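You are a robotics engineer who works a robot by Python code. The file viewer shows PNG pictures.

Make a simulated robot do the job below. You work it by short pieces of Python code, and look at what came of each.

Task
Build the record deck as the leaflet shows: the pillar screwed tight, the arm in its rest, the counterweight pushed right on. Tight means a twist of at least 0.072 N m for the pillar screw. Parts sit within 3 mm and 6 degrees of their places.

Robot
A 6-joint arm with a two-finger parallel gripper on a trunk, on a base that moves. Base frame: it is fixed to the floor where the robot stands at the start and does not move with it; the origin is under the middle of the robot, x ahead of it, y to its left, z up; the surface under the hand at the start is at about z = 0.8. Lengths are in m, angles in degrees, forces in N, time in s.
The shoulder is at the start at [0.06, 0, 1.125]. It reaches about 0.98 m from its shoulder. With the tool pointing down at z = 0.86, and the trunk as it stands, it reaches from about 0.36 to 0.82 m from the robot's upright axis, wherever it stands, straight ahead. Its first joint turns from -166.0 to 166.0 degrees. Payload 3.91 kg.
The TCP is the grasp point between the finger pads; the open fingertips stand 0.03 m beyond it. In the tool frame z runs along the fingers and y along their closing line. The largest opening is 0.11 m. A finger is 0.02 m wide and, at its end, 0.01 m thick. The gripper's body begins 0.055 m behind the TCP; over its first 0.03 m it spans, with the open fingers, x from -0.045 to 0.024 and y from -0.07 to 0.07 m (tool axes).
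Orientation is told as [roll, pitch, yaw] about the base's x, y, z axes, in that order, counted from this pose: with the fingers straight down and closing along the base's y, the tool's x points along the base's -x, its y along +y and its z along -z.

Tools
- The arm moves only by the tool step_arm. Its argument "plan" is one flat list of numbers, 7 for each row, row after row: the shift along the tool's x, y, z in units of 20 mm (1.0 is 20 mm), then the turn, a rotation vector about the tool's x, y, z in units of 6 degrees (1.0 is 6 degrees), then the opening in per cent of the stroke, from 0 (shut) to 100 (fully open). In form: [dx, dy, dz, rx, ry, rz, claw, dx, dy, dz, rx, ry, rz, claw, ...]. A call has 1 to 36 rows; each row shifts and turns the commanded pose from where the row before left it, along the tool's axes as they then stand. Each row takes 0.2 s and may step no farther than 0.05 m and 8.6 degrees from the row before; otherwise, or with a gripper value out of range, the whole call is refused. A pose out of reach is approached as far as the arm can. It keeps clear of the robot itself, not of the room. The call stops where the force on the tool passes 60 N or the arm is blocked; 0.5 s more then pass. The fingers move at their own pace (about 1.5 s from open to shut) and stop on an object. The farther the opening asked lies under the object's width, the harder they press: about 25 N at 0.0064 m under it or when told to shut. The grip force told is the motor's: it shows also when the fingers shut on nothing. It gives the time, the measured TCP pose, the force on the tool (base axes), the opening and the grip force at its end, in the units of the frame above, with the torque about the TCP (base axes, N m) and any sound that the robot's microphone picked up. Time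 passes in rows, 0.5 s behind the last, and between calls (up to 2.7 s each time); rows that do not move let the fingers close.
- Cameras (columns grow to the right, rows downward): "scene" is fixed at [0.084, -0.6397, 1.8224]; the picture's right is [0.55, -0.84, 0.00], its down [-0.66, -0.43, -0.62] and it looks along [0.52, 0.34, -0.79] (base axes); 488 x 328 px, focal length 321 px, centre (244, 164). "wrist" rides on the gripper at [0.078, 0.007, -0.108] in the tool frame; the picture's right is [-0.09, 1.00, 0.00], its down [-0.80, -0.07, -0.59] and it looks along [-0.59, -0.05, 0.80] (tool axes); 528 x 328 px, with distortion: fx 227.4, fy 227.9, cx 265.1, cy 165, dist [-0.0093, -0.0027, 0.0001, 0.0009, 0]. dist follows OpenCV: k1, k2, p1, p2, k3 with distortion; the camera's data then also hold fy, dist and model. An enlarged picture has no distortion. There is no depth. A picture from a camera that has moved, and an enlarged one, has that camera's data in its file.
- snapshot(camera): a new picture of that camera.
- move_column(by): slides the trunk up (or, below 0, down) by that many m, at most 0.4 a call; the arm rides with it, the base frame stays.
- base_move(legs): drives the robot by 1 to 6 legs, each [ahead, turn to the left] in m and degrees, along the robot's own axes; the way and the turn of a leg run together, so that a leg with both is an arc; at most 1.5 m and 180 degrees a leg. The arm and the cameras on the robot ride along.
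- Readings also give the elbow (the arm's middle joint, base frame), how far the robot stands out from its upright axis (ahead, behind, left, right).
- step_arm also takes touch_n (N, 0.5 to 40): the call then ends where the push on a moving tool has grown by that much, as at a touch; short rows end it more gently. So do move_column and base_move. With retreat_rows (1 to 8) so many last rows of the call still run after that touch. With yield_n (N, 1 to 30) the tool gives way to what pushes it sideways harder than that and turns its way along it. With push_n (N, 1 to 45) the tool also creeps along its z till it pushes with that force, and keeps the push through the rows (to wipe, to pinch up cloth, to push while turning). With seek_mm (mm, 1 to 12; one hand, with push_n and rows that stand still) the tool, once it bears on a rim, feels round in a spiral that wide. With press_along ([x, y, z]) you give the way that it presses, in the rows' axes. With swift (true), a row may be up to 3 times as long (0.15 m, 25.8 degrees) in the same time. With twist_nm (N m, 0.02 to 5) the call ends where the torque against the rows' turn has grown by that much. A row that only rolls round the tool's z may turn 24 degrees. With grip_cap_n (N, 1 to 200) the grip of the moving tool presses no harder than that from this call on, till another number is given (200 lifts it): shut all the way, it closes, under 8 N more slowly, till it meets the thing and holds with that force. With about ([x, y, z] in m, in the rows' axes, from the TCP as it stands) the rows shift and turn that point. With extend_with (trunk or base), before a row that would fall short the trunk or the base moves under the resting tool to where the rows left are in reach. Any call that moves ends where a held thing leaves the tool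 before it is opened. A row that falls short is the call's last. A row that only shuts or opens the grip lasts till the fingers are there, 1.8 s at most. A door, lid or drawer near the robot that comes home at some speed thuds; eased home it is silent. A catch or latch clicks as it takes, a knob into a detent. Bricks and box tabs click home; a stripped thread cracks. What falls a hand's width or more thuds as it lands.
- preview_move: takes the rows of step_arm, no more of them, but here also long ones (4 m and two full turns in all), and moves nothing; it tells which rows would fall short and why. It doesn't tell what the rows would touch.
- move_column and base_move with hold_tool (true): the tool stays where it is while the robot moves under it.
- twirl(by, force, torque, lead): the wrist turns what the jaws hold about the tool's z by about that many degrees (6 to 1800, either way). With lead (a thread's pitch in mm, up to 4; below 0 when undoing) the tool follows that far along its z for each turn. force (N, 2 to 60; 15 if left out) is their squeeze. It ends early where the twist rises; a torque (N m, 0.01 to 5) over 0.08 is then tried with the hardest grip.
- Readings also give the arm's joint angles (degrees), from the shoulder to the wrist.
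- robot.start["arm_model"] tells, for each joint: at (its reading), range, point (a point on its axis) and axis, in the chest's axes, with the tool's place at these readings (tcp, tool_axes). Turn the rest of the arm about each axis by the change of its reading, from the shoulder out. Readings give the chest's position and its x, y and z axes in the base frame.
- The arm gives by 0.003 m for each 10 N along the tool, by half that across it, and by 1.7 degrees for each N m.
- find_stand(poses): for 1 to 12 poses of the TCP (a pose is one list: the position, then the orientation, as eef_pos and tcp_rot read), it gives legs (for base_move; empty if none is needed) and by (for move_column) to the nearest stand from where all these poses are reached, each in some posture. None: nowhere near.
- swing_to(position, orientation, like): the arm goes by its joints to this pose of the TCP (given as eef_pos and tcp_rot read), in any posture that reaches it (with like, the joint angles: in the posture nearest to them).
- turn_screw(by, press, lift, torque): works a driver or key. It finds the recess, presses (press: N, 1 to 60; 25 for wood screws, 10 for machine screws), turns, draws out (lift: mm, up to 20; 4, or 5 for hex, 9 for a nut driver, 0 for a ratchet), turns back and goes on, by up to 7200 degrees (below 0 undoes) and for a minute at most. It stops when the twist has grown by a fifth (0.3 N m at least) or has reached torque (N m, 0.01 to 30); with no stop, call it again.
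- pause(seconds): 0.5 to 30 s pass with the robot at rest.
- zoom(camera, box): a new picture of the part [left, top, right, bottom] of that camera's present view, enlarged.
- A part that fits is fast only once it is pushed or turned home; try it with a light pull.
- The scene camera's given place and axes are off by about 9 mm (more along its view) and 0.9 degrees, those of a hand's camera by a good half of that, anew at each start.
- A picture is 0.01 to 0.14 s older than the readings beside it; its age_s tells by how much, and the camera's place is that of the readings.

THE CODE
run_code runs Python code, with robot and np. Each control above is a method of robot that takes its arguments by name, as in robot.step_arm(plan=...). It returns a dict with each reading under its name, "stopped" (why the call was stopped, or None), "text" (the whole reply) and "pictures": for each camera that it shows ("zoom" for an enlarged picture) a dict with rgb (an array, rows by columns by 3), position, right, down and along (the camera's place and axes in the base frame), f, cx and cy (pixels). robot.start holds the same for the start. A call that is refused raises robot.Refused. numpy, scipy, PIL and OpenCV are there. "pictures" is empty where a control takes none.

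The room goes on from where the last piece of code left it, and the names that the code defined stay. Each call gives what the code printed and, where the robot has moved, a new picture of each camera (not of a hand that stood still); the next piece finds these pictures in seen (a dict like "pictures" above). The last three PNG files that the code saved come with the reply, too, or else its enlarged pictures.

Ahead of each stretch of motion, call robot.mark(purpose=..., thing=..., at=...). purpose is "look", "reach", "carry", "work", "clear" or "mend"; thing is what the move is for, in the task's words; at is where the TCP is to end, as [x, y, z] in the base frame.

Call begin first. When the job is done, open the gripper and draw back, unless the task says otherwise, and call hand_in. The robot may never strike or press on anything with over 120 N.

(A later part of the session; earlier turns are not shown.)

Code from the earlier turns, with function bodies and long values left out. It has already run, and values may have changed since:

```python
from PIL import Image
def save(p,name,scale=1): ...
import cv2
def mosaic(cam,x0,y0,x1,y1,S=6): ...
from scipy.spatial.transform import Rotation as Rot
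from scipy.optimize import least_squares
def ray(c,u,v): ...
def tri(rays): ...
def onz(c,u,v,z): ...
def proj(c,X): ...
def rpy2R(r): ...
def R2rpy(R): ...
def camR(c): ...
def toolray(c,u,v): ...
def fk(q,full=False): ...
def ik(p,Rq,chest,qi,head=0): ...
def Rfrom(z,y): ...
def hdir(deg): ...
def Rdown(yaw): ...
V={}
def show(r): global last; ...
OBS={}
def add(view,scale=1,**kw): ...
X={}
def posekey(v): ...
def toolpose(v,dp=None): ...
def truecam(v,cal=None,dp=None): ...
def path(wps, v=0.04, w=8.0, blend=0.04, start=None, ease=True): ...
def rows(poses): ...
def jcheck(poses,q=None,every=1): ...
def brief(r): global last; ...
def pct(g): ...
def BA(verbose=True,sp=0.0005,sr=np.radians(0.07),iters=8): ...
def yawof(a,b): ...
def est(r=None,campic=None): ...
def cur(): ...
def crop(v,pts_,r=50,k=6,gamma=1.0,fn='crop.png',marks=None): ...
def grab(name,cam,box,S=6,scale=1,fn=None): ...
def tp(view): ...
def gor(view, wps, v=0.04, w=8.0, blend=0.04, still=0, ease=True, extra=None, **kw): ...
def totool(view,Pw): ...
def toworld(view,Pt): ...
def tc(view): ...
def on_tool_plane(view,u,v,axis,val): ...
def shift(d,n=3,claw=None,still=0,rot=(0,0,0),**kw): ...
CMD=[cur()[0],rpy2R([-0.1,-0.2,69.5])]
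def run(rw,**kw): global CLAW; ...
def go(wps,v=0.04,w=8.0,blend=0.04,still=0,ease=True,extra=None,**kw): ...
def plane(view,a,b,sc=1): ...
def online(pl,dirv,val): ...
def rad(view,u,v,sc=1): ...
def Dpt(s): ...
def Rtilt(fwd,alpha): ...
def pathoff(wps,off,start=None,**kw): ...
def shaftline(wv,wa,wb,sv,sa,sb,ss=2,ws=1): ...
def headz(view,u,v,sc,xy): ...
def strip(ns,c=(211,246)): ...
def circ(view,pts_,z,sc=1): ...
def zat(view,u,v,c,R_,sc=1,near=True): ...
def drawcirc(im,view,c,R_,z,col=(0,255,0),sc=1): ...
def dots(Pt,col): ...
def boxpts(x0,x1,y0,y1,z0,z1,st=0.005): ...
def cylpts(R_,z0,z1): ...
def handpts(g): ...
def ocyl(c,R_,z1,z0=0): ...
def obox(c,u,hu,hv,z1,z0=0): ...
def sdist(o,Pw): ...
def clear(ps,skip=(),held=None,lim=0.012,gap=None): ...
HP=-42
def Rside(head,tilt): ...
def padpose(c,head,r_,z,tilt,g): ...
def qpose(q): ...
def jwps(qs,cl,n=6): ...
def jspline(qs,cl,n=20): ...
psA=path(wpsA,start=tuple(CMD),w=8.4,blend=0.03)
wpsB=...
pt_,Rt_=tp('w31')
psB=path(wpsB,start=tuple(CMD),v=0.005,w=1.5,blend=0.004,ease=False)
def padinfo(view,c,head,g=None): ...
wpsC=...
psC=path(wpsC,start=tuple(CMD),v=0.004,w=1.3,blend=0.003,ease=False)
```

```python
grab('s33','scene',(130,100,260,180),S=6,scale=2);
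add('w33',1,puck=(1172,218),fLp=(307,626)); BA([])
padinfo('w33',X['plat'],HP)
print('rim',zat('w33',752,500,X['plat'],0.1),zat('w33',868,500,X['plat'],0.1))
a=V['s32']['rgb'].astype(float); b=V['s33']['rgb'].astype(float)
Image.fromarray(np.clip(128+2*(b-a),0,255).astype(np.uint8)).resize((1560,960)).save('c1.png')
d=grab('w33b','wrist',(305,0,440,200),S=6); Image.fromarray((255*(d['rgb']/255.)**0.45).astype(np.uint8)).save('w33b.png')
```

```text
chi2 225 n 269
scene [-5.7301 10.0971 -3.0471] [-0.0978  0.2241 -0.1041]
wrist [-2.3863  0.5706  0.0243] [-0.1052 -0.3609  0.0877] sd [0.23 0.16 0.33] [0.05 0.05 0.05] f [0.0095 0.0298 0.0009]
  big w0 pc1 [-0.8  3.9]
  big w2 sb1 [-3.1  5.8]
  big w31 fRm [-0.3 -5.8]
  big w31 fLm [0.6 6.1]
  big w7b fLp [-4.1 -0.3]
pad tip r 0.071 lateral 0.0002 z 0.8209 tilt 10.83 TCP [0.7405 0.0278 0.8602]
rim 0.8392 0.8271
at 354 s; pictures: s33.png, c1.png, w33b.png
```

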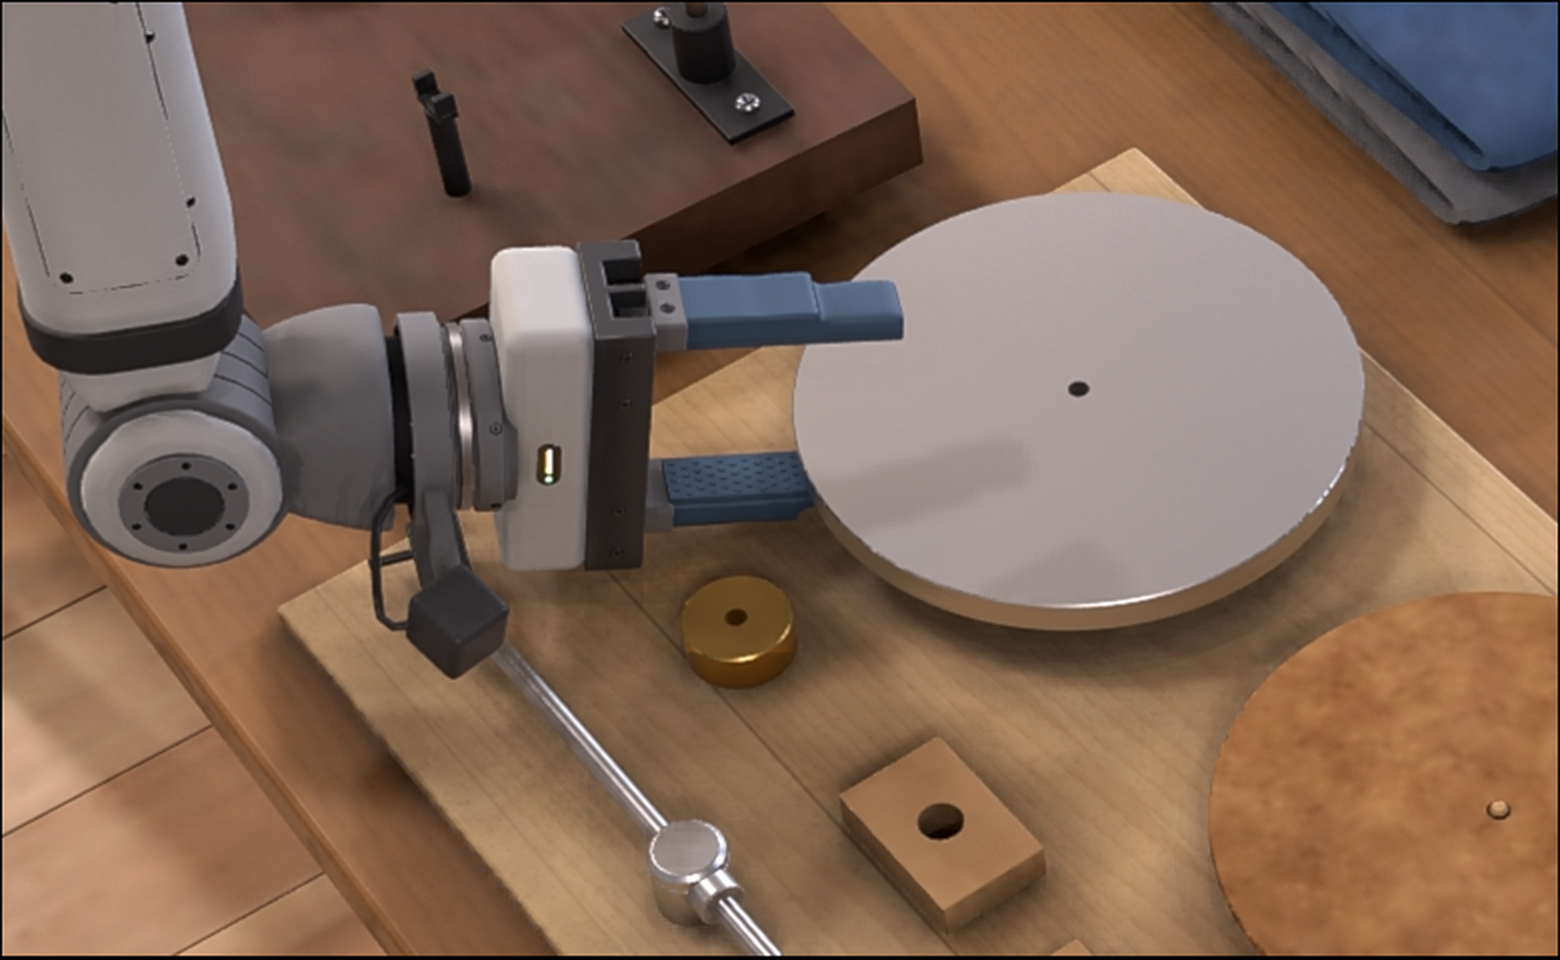

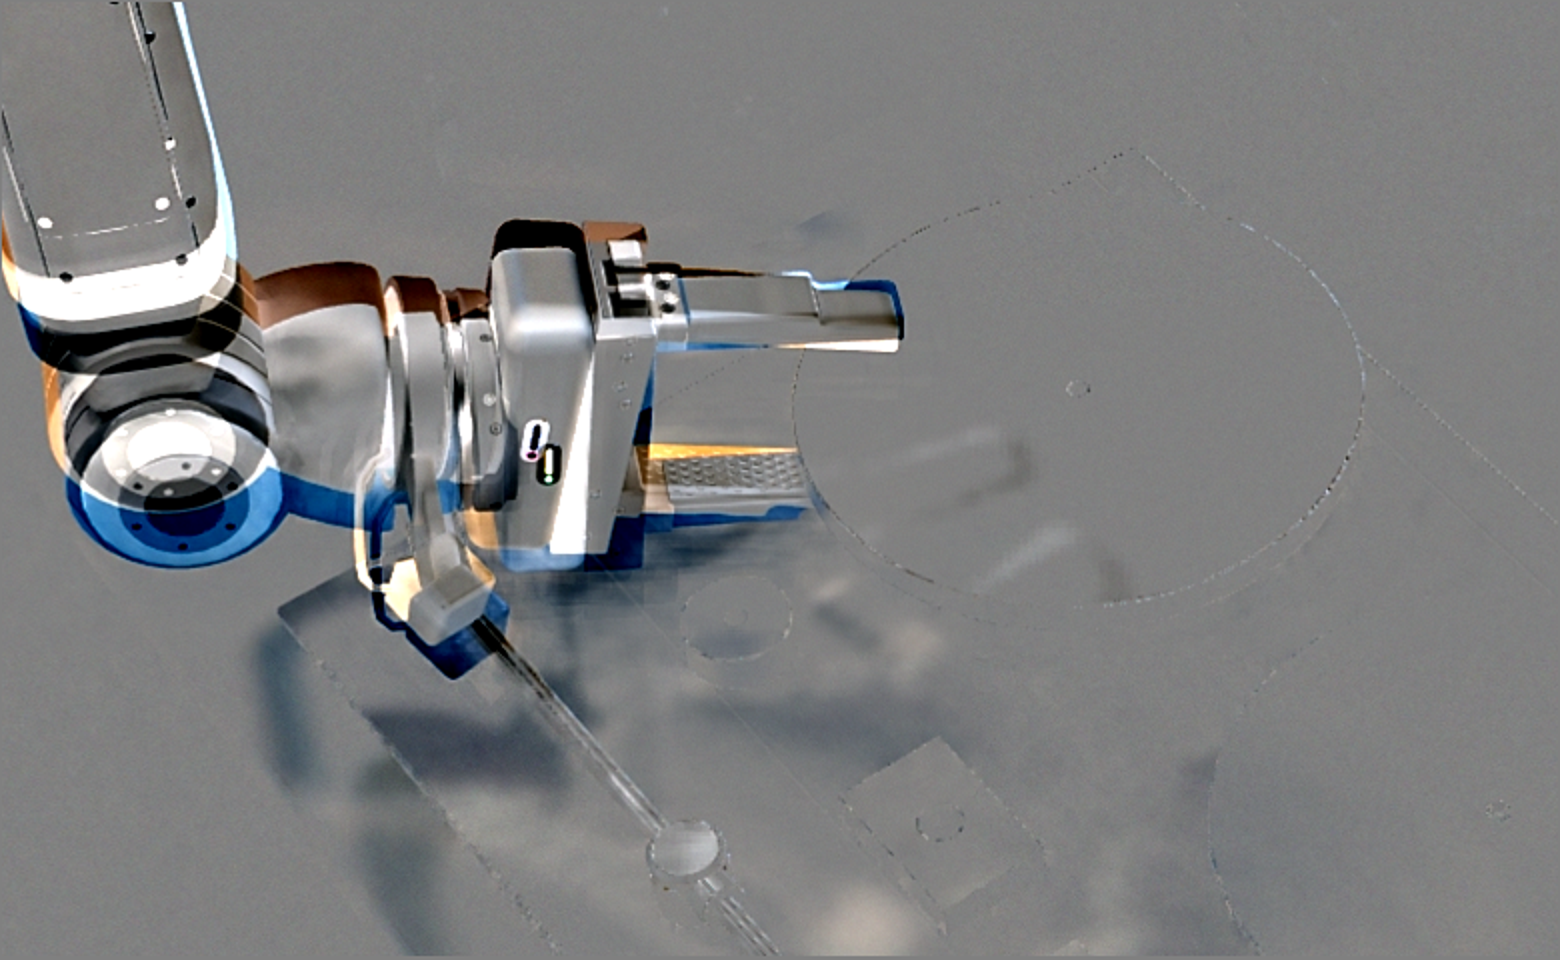

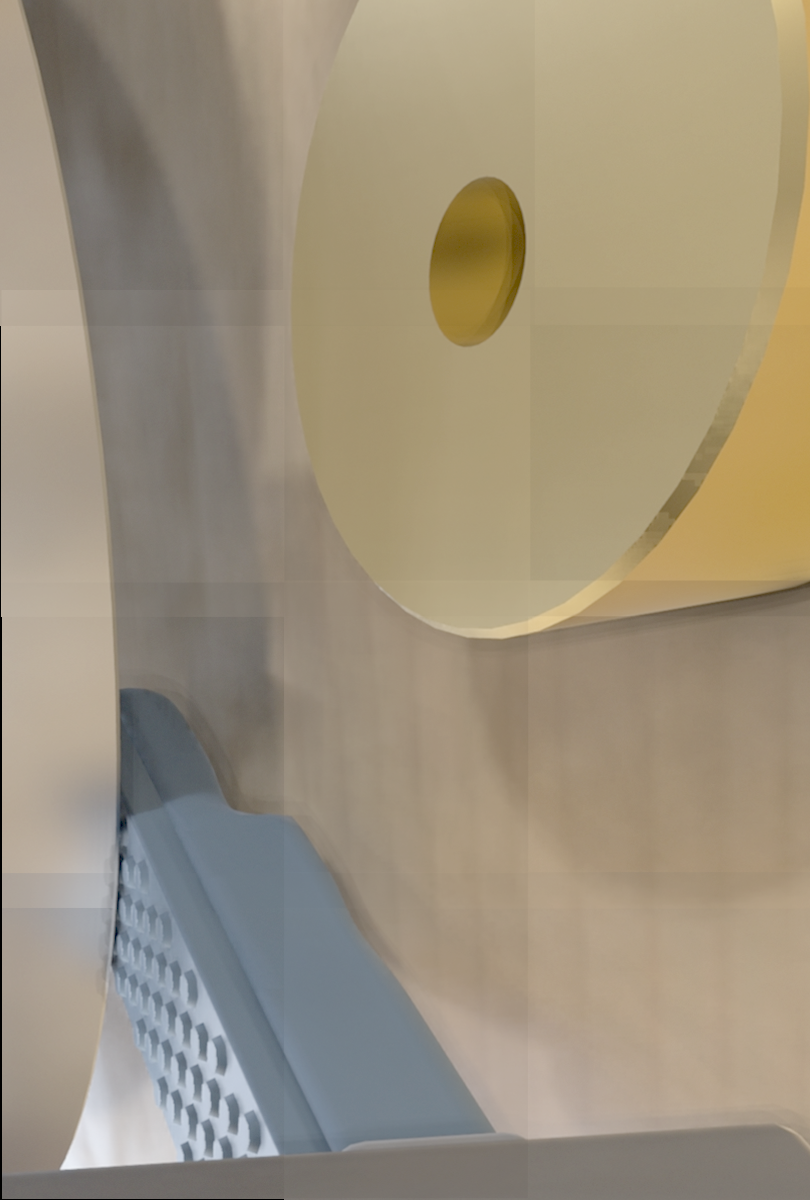

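```python
wpsD=[padpose(X['plat'],HP,0.0705,0.8210,8.3,0.072),padpose(X['plat'],HP,0.055,0.8195,7.5,0.074)]
CLAW=pct(0.0685)
psD=path(wpsD,start=tp('w33'),v=0.003,w=1.0,blend=0.002,ease=False); print(len(psD)); clear(psD)
r=run(rows(psD)+[[0]*6+[pct(0.074)]]*2,touch_n=5)
grab('w34','wrist',(150,0,450,210),S=5);
padinfo('w34',X['plat'],HP)
```

```text
9
clearances: {('f+', 'table'): (7.2, 8), ('f+', 'board'): (0.9, 8), ('f+', 'platter'): (1.0, 0), ('body', 'board'): (5.9, 8), ('body', 'shell'): (6.3, 0), ('wrist', 'shell'): (3.9, 8), ('wrist', 'tube'): (9.0, 8), ('f+', 'pstand'): (10.0, 8)}
time_s: 356.1 | eef_pos: [0.7517, 0.0181, 0.8596] | tcp_rot: [-83.2, 0.2, 47.9] | wrist_force: [0.8, -0.3, 0.5] | mean force: [0.2, 0.32, 0.32] | ft_torque: [-0.01, 0.01, 0.02] | finger_gap: 0.0732 | grip_force: 0.0 | joint angles: [-24.5, 65.6, 0.0, 121.0, -113.9, 85.9, 95.9] | joints allow a turn about the tool's z of: [70.0, -260.0]
   meas-cmd mm [ 0.7 -0.2 -0.5] deg [-0.3  -0.17 -0.19]
pad tip r 0.0538 lateral -0.0003 z 0.8198 tilt 6.77 TCP [0.7519 0.0184 0.8597]
at 356 s; pictures: scene, wrist, w34.png
```

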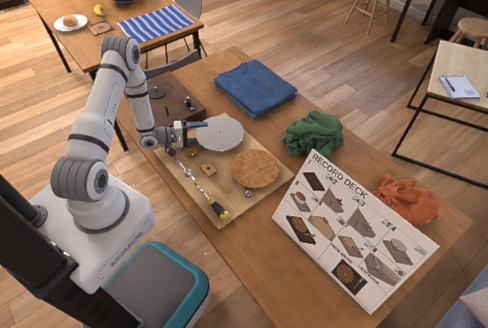

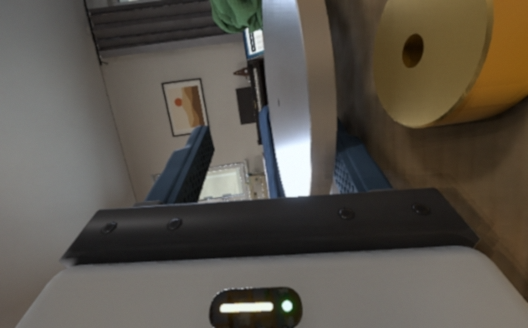

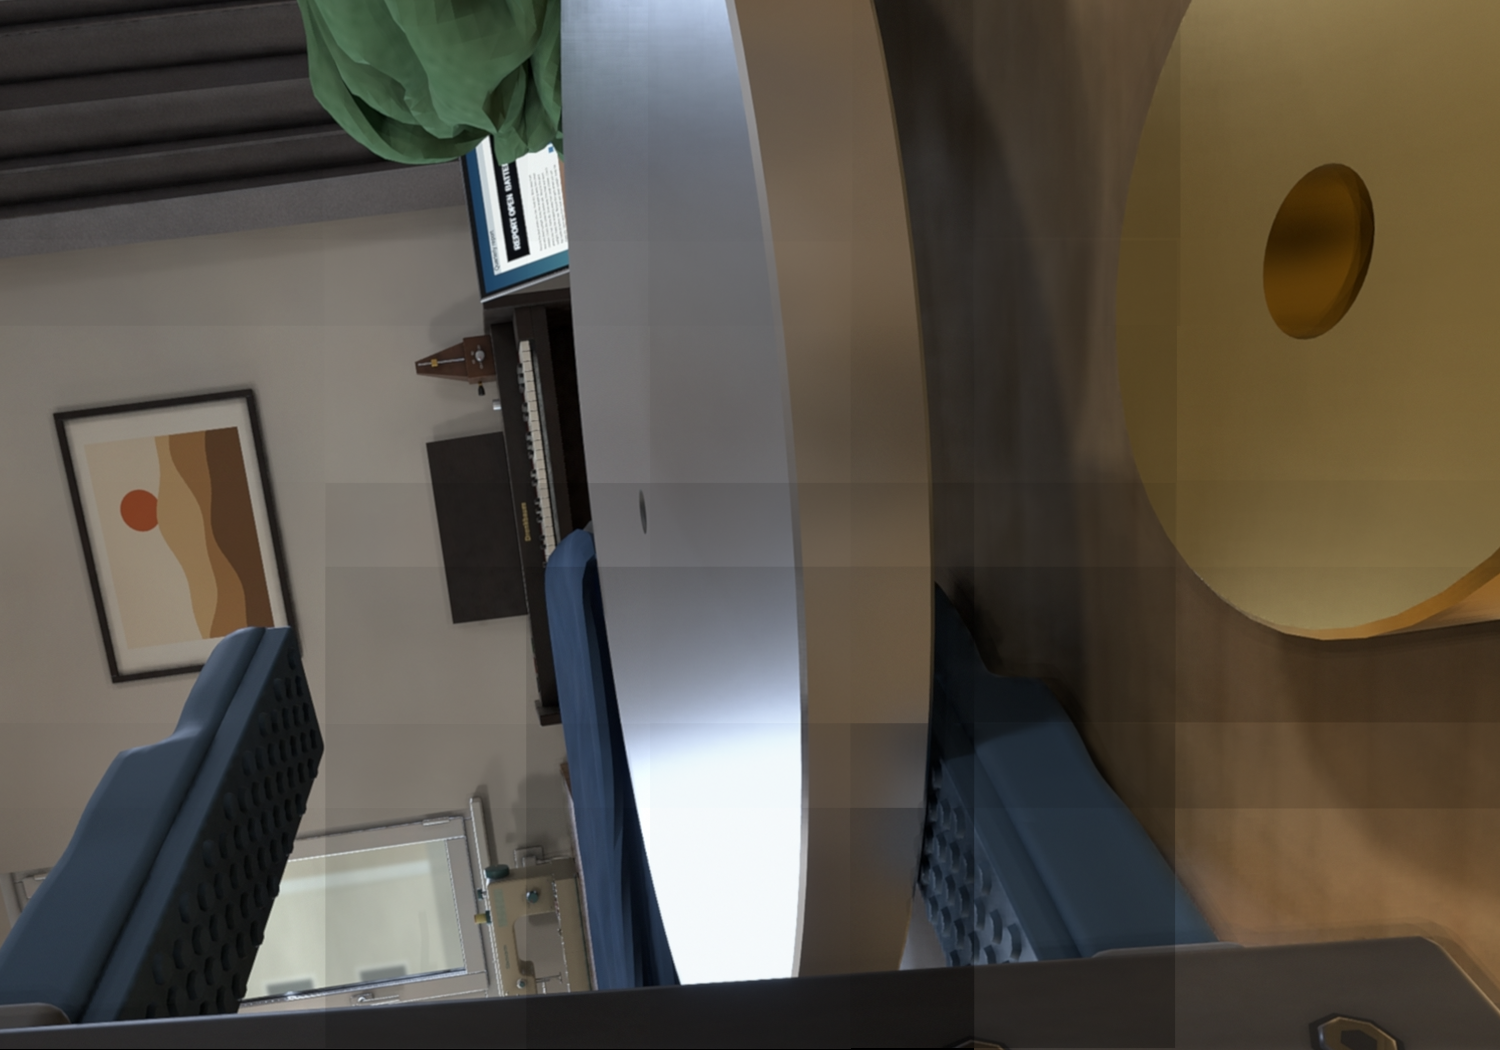

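```python
gs=[0.066,0.058,0.050,0.042,0.034,0.026,0.019,0.013]; tl=[0,0,0.5,0.7,0.8,0.8,0.8,0.6]; dz=[0,0,0,0,0.0006,0.0007,0.0007,0.0007]
p,Rq=CMD[0].copy(),CMD[1].copy(); ps=[(p.copy(),Rq.copy(),CLAW)]
axr=hdir(HP+90)
for g_,t_,z_ in zip(gs,tl,dz):
    Rq=Rot.from_rotvec(axr*np.radians(t_)).as_matrix()@Rq; p=p-[0,0,z_]; ps.append((p.copy(),Rq.copy(),pct(g_)))
print(np.degrees(np.arcsin(-Rq[2,2]))); clear(ps,skip=('platter',))
robot.mark(purpose='reach',thing='platter',at=p.tolist())
r=run(rows(ps)+[[0]*7]*3,grip_cap_n=200)
grab('w35','wrist',(150,0,450,210),S=5);
grab('s35','scene',(130,100,260,180),S=6,scale=2);
```

```text
11.230123902177873
clearances: {('f+', 'table'): (7.1, 0), ('f+', 'board'): (0.8, 0), ('f+', 'pstand'): (8.2, 3.5), ('body', 'table'): (11.7, 0), ('body', 'board'): (5.4, 0), ('wrist', 'tube'): (7.8, 0), ('wrist', 'shell'): (2.7, 0)}
time_s: 359.3 | eef_pos: [0.7513, 0.0194, 0.8567] | tcp_rot: [-79.1, 0.2, 47.9] | wrist_force: [-1.2, 0.6, -0.3] | mean force: [-0.46, 0.41, 0.29] | ft_torque: [-0.06, -0.14, -0.03] | finger_gap: 0.0131 | grip_force: 25.6 | joint angles: [-24.2, 63.7, 0.0, 122.1, -114.5, 81.6, 95.2] | joints allow a turn about the tool's z of: [70.0, -260.0]
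   meas-cmd mm [0.1 0.5 0. ] deg [-0.33 -0.23 -0.17]
at 359 s; pictures: scene, wrist, w35.png, s35.png
```

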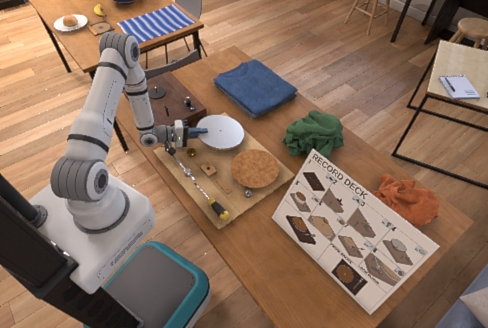

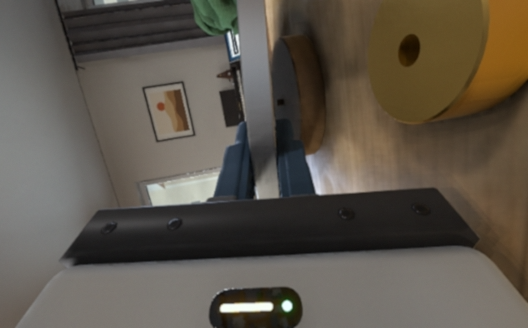

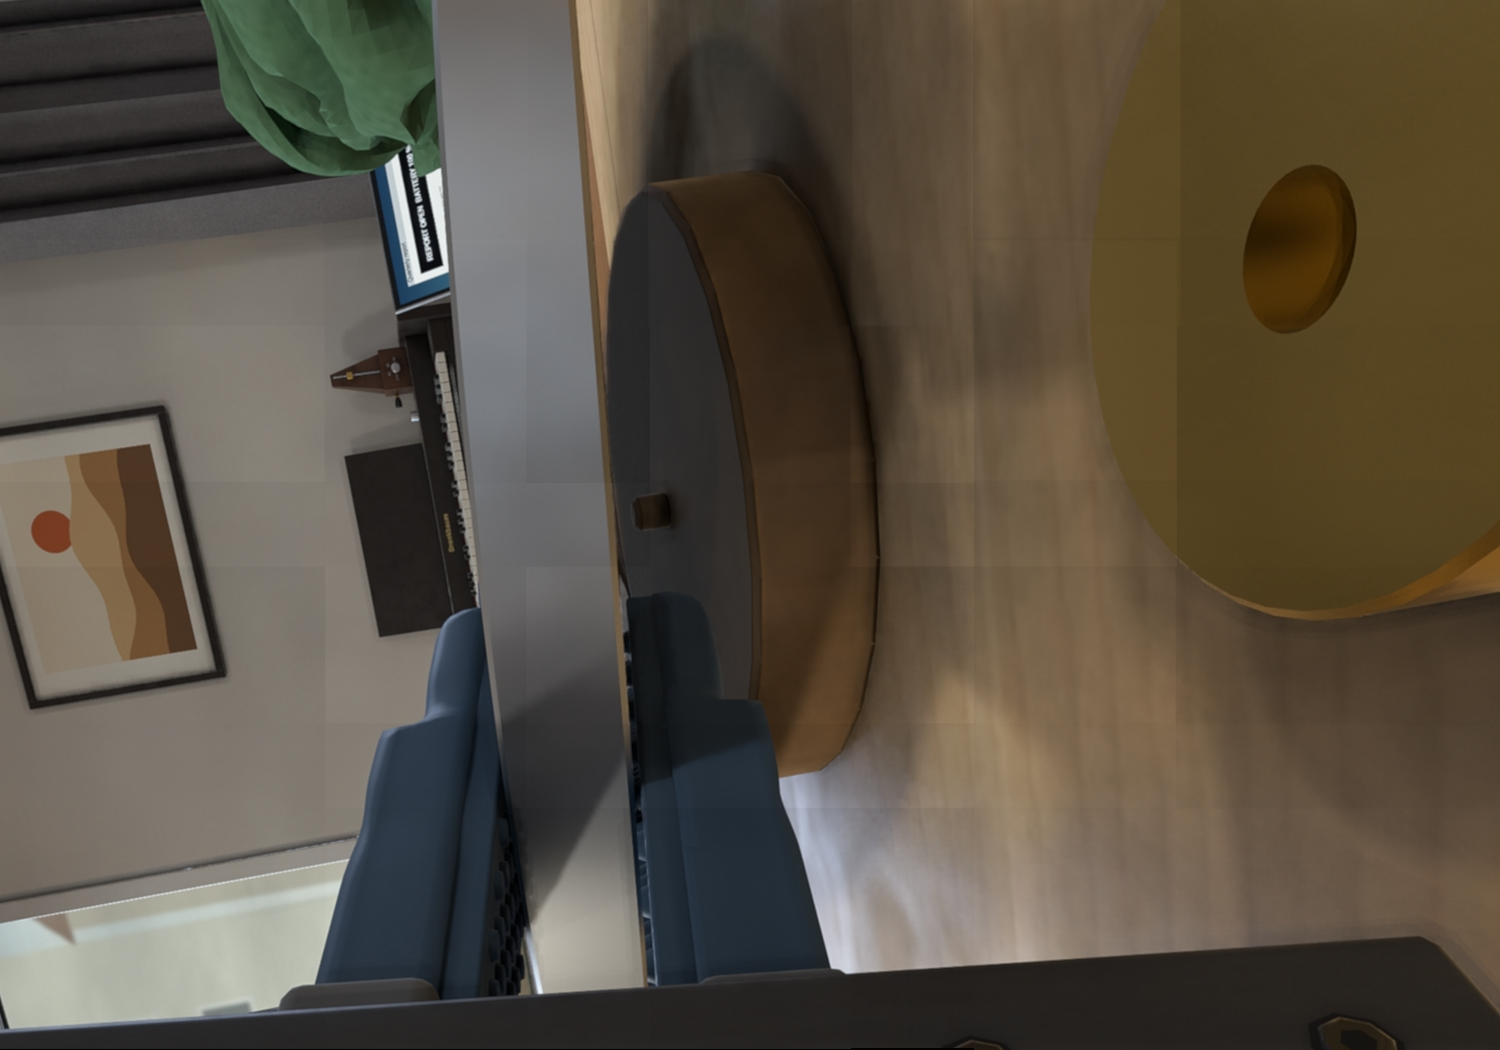

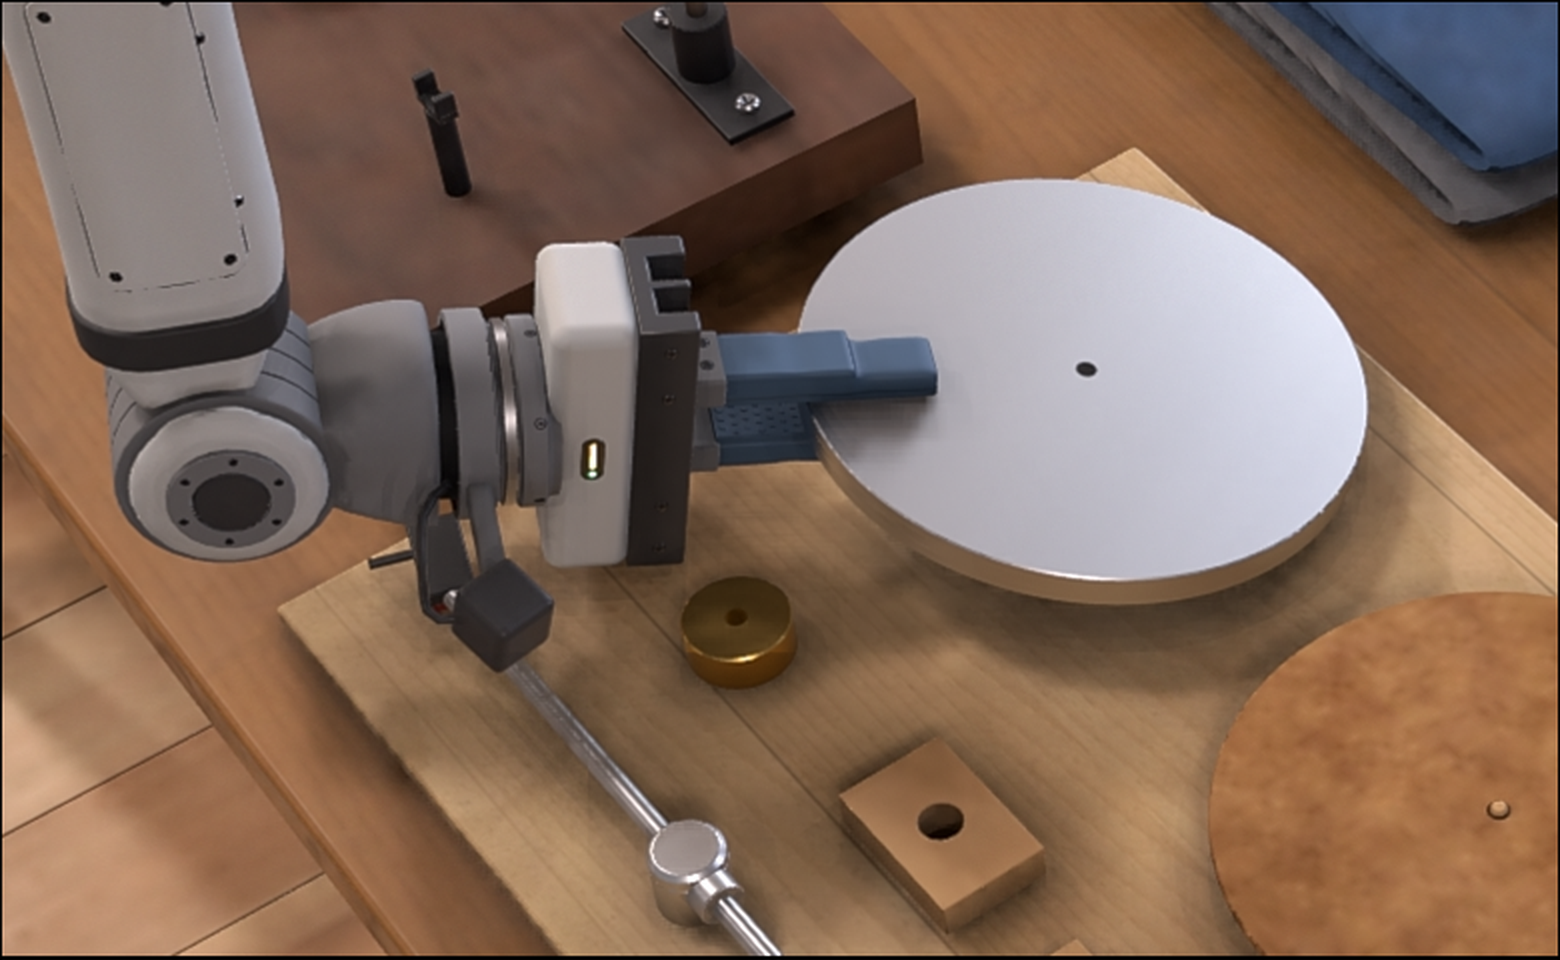

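```python
HOLE=on_tool_plane('s35',1086/2,369/2,1,-0.006); print('hole top in tool',HOLE)
print('stand r',[np.linalg.norm((onz(tc('w35'),u,v,0.827)-X['plat'])[:2]) for u,v in [(755,520),(665,195),(610,290)]])
Hc=np.array([HOLE[0],0,HOLE[2]])
c0=CMD[0]+CMD[1]@Hc
sp=X['spt'].copy()
HQ=-20.15
wps=[(c0+[0,0,0.025],Rside(HP,7),0),(c0+[0,0.005,0.105],Rside(HP,-0.5),0),([sp[0],sp[1],0.945],Rside(HQ,-1.2),0),([sp[0],sp[1],0.906],None,0)]
ps=pathoff(wps,Hc,v=0.024,w=4,blend=0.03); print(len(ps)); jcheck(ps)
t=np.linspace(0,2*np.pi,60); disc=np.concatenate([np.stack([Hc[0]+R_*np.cos(t),0.006+0*t,Hc[2]+R_*np.sin(t)],1) for R_ in np.arange(0,0.101,0.01)])
clear(ps[2:],skip=('platter',),held=disc,gap=0.012,lim=0.02)
```

```text
hole top in tool [-0.0009 -0.006   0.0848]
stand r [np.float64(0.054751334974036586), np.float64(0.05069483131698873), np.float64(0.044199420432355356)]
25
q min [ -54.9   56.6   91.  -114.8   81.3   69.5    0. ] max [ -24.3   68.8  125.7 -104.2   91.1   95.4    0. ] maxstep [2.5 2.2 2.8 1.1 2.4 1.9 0. ] end [ -54.9   68.8   91.  -104.6   86.    70.5    0. ]
clearances: {('wrist', 'shell'): (19.3, 0), ('body', 'plinth'): (18.3, 22), ('held', 'spindle'): (17.0, 22)}
at 359 s; pictures: none, as the robot has not moved
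```

```python
robot.mark(purpose='carry',thing='platter',at=[0.77,0.379,0.868])
r=run(rows(ps)+[[0]*7]*3)
grab('w36','wrist',(200,0,400,210),S=6);
grab('s36','scene',(100,45,215,135),S=6,scale=2);
```

```text
time_s: 365.7 | eef_pos: [0.7685, 0.3795, 0.9044] | tcp_rot: [-90.9, 0.2, 70.0] | wrist_force: [0.5, 0.1, -10.1] | mean force: [0.07, 0.02, -10.92] | ft_torque: [0.29, 0.87, 0.01] | finger_gap: 0.0131 | grip_force: 24.7 | joint angles: [-55.0, 68.6, 0.0, 91.3, -104.3, 85.8, 70.4] | joints allow a turn about the tool's z of: [100.0, -240.0]
   meas-cmd mm [-1.5  1.2 -0.6] deg [-0.08  0.36  0.08]
at 366 s; pictures: scene, wrist, w36.png, s36.png
```

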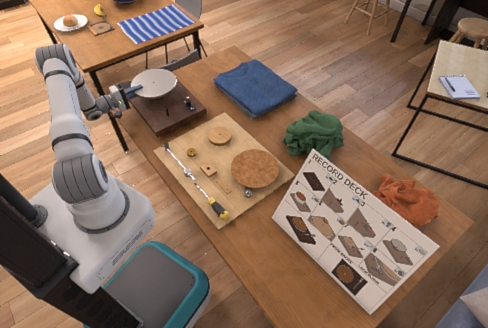

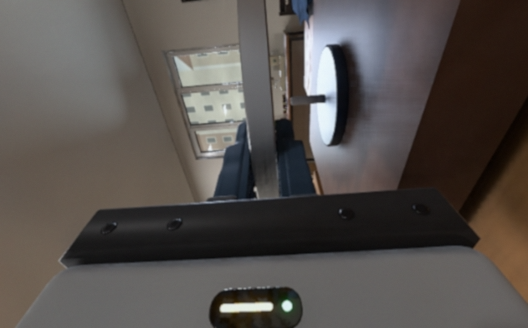

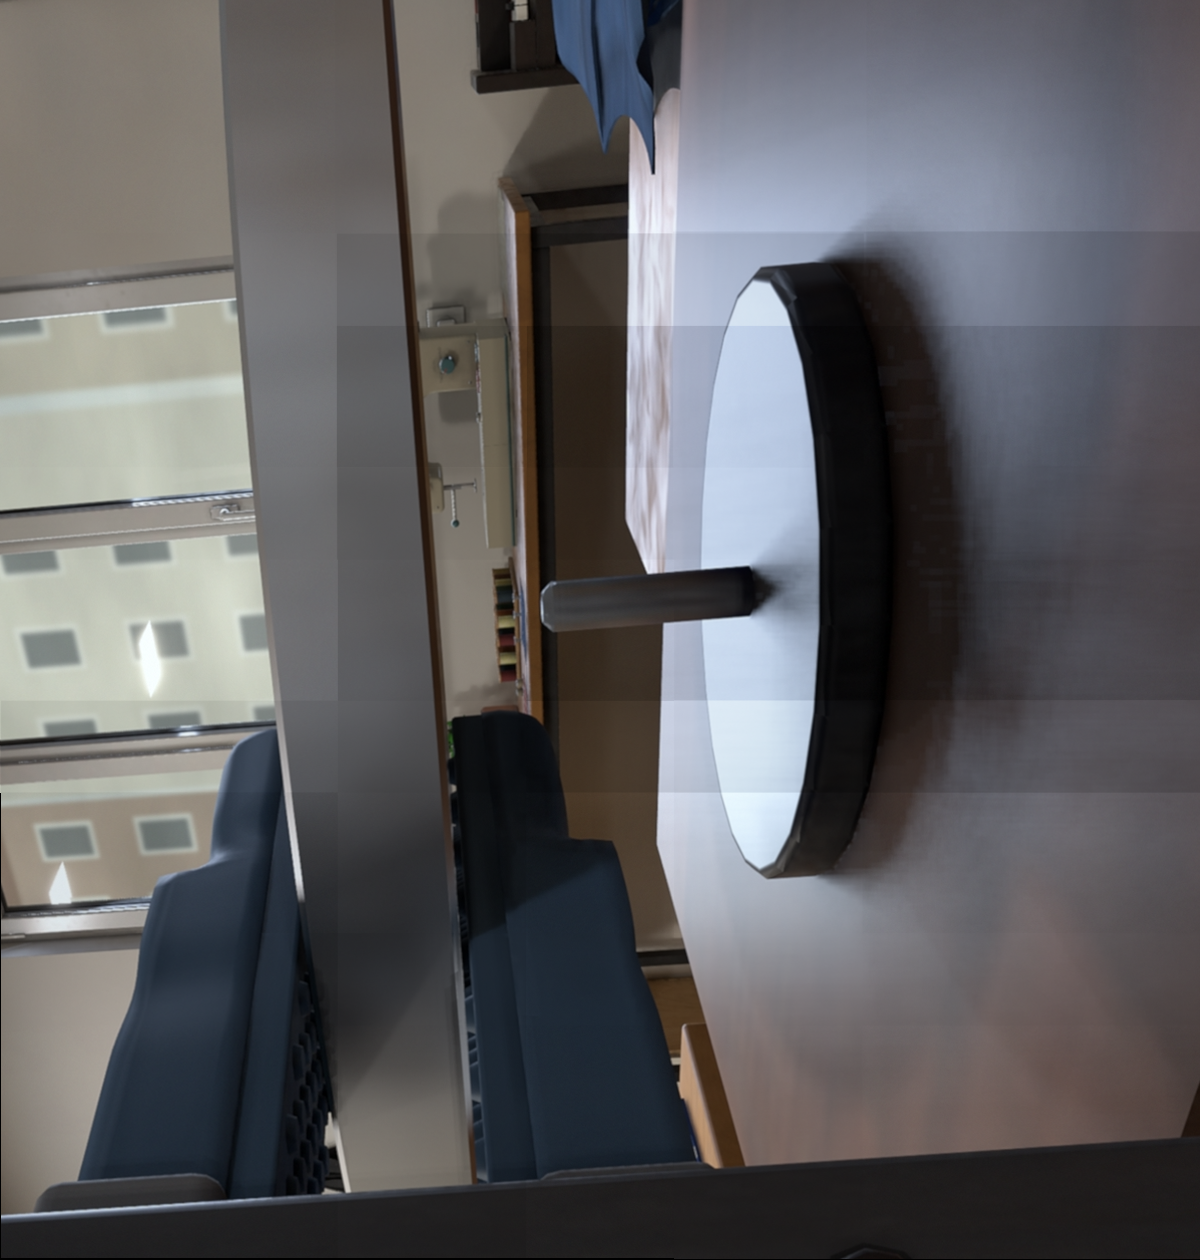

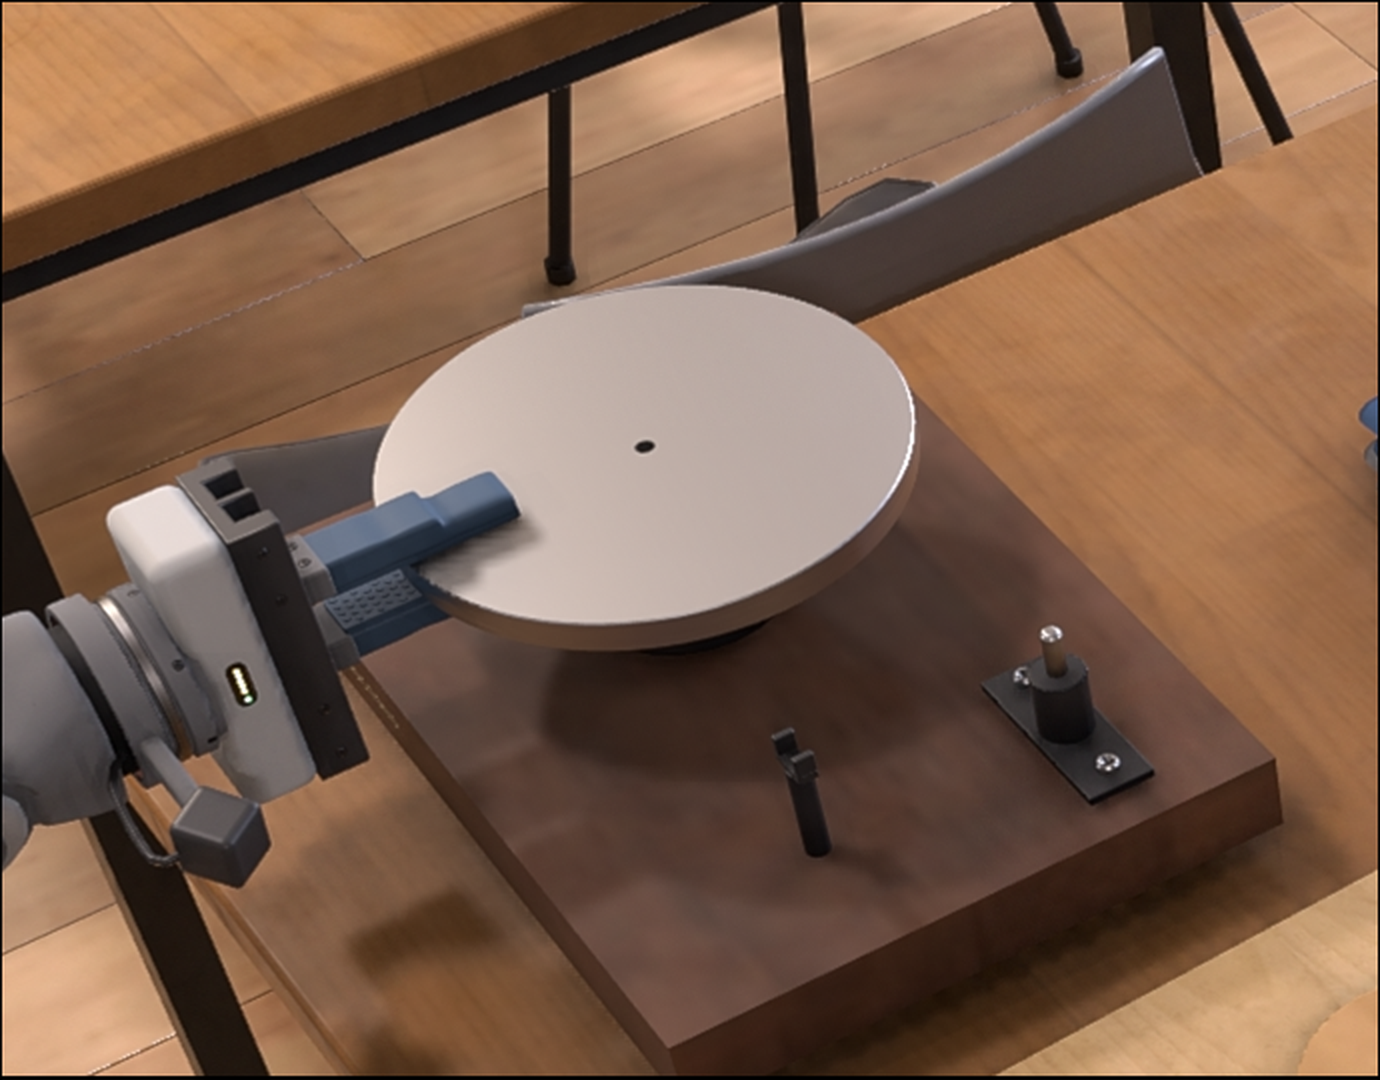

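```python
from scipy.ndimage import map_coordinates,gaussian_filter
add('w36',1,spt=(542,607),spb=(752,591),fRp=(453,718))
BA(['spt','spb'])
def edge_refine(view,pts_,nrm,rng=5):
    g=gaussian_filter(V[view]['rgb'].astype(float),(0.8,0.8,0)); out=[]; st_=[]
    ts=np.arange(-rng,rng+0.01,0.25)
    for q,n in zip(pts_,nrm):
        xy=q[None]+ts[:,None]*n[None]-0.5
        prof=np.stack([map_coordinates(g[...,k],[xy[:,1],xy[:,0]],order=1) for k in range(3)],1)
        gr=np.linalg.norm(np.gradient(prof,axis=0),axis=1); i=gr.argmax(); out.append(q+ts[i]*n); st_.append(gr[i])
    return np.array(out),np.array(st_)
def ring(par,R_,dz,t):
    Rr=Rot.from_rotvec([par[3],par[4],0]).as_matrix()
    return par[:3]+np.stack([R_*np.cos(t),R_*np.sin(t),dz+0*t],1)@Rr.T
tt=np.linspace(0,2*np.pi,1440,endpoint=False)
def sil(view,par,R_,th,vs,side):
    # left (-1) / right (+1) silhouette of the disc in a wrist view at the given rows
    c=tc(view); res=[]
    U=np.concatenate([proj(c,ring(par,R_,dz,tt))[None] for dz in (0,-th)])
    for v in vs:
        us=[]
        for uv in U:
            d=uv[:,1]-v; i=np.where(d*np.roll(d,-1)<0)[0]; j=(i+1)%len(d); f=d[i]/(d[i]-d[j]); us+=list(uv[i,0]+f*(uv[j,0]-uv[i,0]))
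        res.append(max(us) if side>0 else min(us))
    return np.array(res)
def fitdisc(wv,sv,hole,left,right,R_,th,par0,ss=2):
    left=np.array(left,float); right=np.array(right,float)
    left,_=edge_refine(wv,left,np.tile([1.,0],(len(left),1)),4); right,_=edge_refine(wv,right,np.tile([1.,0],(len(right),1)),4)
    def f(par):
        return np.r_[(proj(tc(sv),par[:3])-np.array(hole)/ss)/0.3,(sil(wv,par,R_,th,left[:,1],-1)-left[:,0])/1.5,(sil(wv,par,R_,th,right[:,1],1)-right[:,0])/1.5]
    s=least_squares(f,par0,x_scale=[1e-3]*3+[1e-2]*2,diff_step=None); print('resid',s.fun.round(1)); print('sd mm/deg',np.sqrt(np.diag(np.linalg.inv(s.jac.T@s.jac)))*[1e3,1e3,1e3,57,57])
    return s.x
def blob(view,u,v,r=9):
    im=V[view]['rgb'].astype(float).sum(2); u0,v0=int(u),int(v); w=im[v0-r:v0+r+1,u0-r:u0+r+1]; bg=np.median(np.r_[w[0],w[-1],w[:,0],w[:,-1]])
    m=np.clip((bg-w)/(bg-w.min())*1.6-0.3,0,1); yy,xx=np.mgrid[-r:r+1,-r:r+1]; return np.array([u0+(m*xx).sum()/m.sum()+.5,v0+(m*yy).sum()/m.sum()+.5])
hb=blob('s36',322,223); print(hb*2)
par=fitdisc('w36','s36',hb*2,[(222,20),(228,160),(236,290),(244,400),(262,600),(272,700),(290,830)],[(395,20),(405,150),(416,300),(428,470),(436,580),(444,690)],0.0995,0.012,np.r_[X['spt'][:2],0.912,0,0])
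print('top centre',par[:3],'tilt deg',np.degrees(par[3:]),'in tool',totool('w36',par[:3]))
bot=ring(par,0,-0.012,np.zeros(1))[0]; print('bottom hole',bot,'offset to spindle',X['spt']-bot,'along/left',(X['spt']-bot)@hdir(HQ),(X['spt']-bot)@hdir(HQ+90))
im=cv2.resize(V['s36']['rgb'],None,fx=2,fy=2,interpolation=cv2.INTER_CUBIC)
for dz in (0,-0.012):
    for u,v in proj(tc('s36'),ring(par,0.1,dz,tt[::12]))*2: cv2.circle(im,(int(round(u-.5)),int(round(v-.5))),1,(0,255,0),-1)
Image.fromarray(im[250:700,330:960]).resize((1260,900)).save('c1.png')
print('spindle px scene',proj(tc('s17b'),X['spt'])*2)
crop('s17b',[(243,135)],r=25,k=14,marks=[proj(tc('s17b'),X['spt'])-0.5],fn='c2.png')
```

```text
chi2 227 n 272
scene [-5.6714 10.0928 -2.8839] [-0.1039  0.2228 -0.1111]
wrist [-2.3635  0.5858  0.0226] [-0.1079 -0.3634  0.0829] sd [0.22 0.15 0.31] [0.05 0.05 0.05] f [0.0095 0.0298 0.0009]
  big w0 pc1 [-0.8  3.9]
  big w2 sb1 [-3.1  5.8]
  big w31 fRm [-0.3 -5.8]
  big w31 fLm [0.5 6.1]
  big w7b fLp [-4.2 -0.3]
spt [0.8493 0.3505 0.8829] [0.4 0.4 0.4]
spb [0.8493 0.3506 0.8527] [0.4 0.4 0.4]
[644.9199 446.8161]
resid [ 0.1  0.2  0.9  0.3 -0.2 -0.1 -0.5 -0.2  0.  -0.9 -0.6 -0.3  2.4 -0.5 -0.4]
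sd mm/deg [0.2856 0.3169 0.089  0.1044 0.05  ]
top centre [0.8472 0.3509 0.9108] tilt deg [-0.434 -0.475] in tool [-0.0002 -0.0059  0.0844]
bottom hole [0.8473 0.3508 0.8988] offset to spindle [ 0.002  -0.0003 -0.0158] along/left 0.0019989117974448115 0.0004341506279231105
spindle px scene [485.4365 264.2264]
at 366 s; pictures: c1.png, c2.png
```

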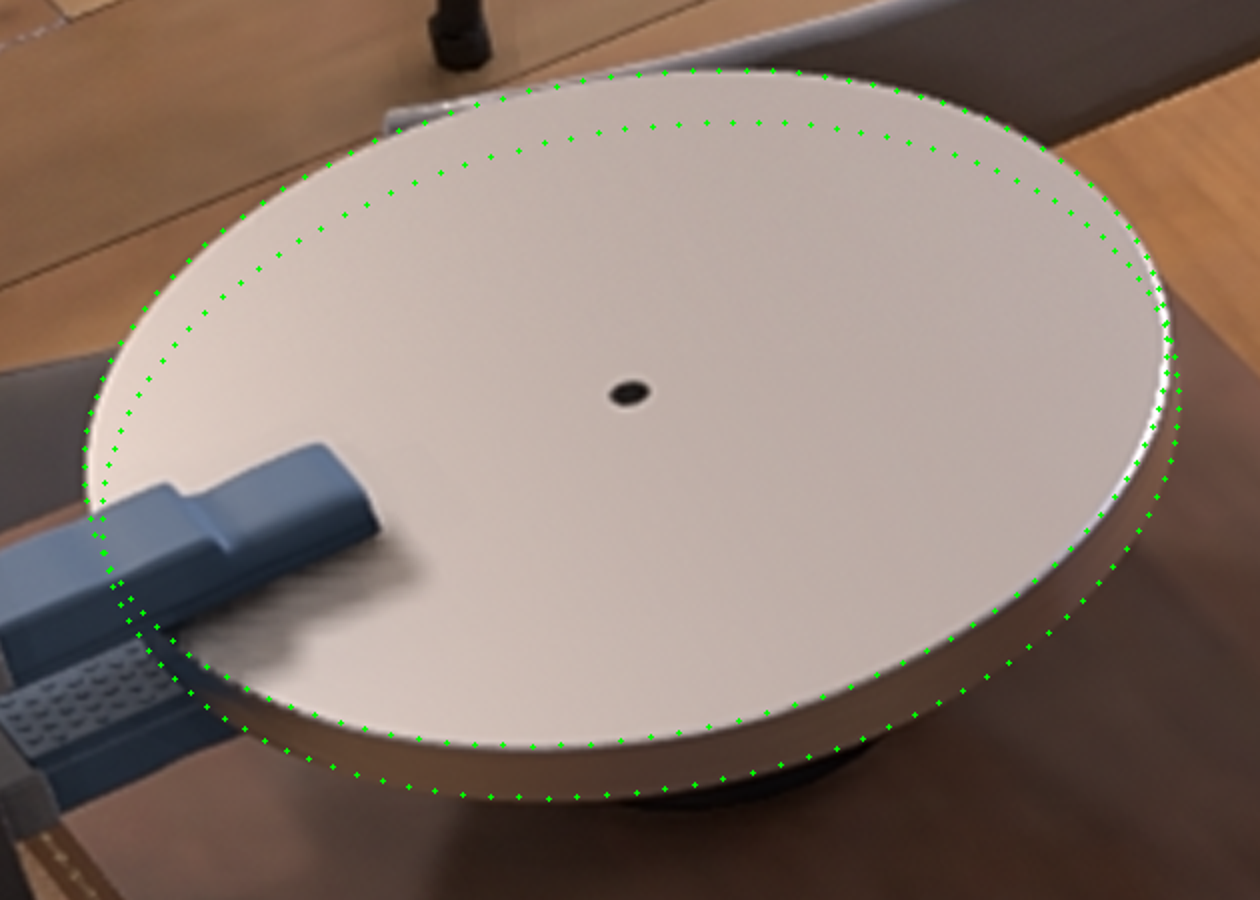

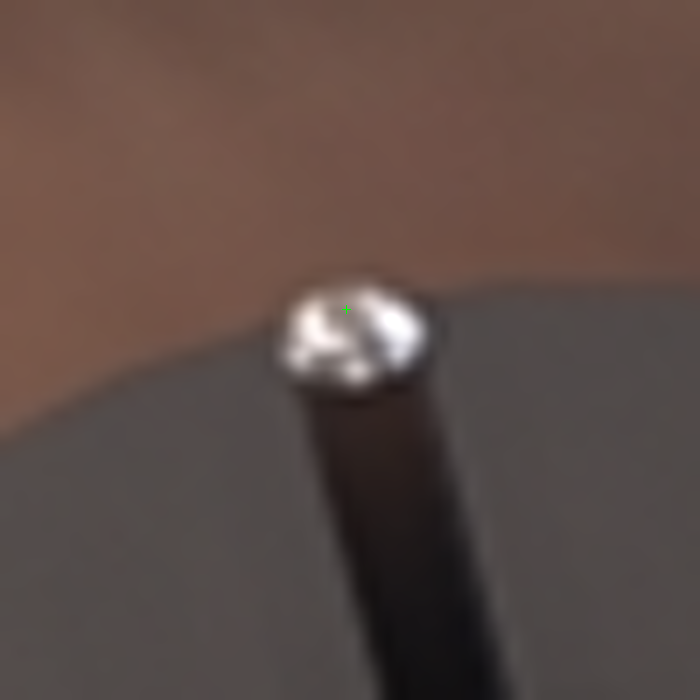

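```python
Hb=totool('w36',bot)
c0=CMD[0]+CMD[1]@Hb
Rn=Rot.from_rotvec(np.radians([0.35,0.42,0])).as_matrix()@CMD[1]
dxy=np.array([0.0017,-0.0007,0])
ps=pathoff([(c0+dxy+[0,0,-0.009],Rn,0),(c0+dxy+[0,0,-0.0365],None,0)],Hb,v=0.003,w=1,blend=0.002,ease=False); print(len(ps))
r=run(rows(ps)+[[0]*7]*2,touch_n=7)
grab('w37','wrist',(200,0,400,210),S=5);
grab('s37','scene',(100,45,215,135),S=6,scale=2);
```

```text
14
time_s: 368.9 | eef_pos: [0.7697, 0.3782, 0.8684] | tcp_rot: [-90.8, -0.1, 70.2] | wrist_force: [-1.3, 2.3, -11.0] | mean force: [-1.12, 2.85, -9.82] | ft_torque: [0.29, 0.8, 0.21] | finger_gap: 0.0131 | grip_force: 24.9 | joint angles: [-54.7, 73.1, 0.0, 88.2, -104.9, 85.9, 72.0] | joints allow a turn about the tool's z of: [100.0, -240.0]
   meas-cmd mm [-1.   0.2 -0.1] deg [-0.15 -0.13  0.29]
at 369 s; pictures: scene, wrist, w37.png, s37.png
```

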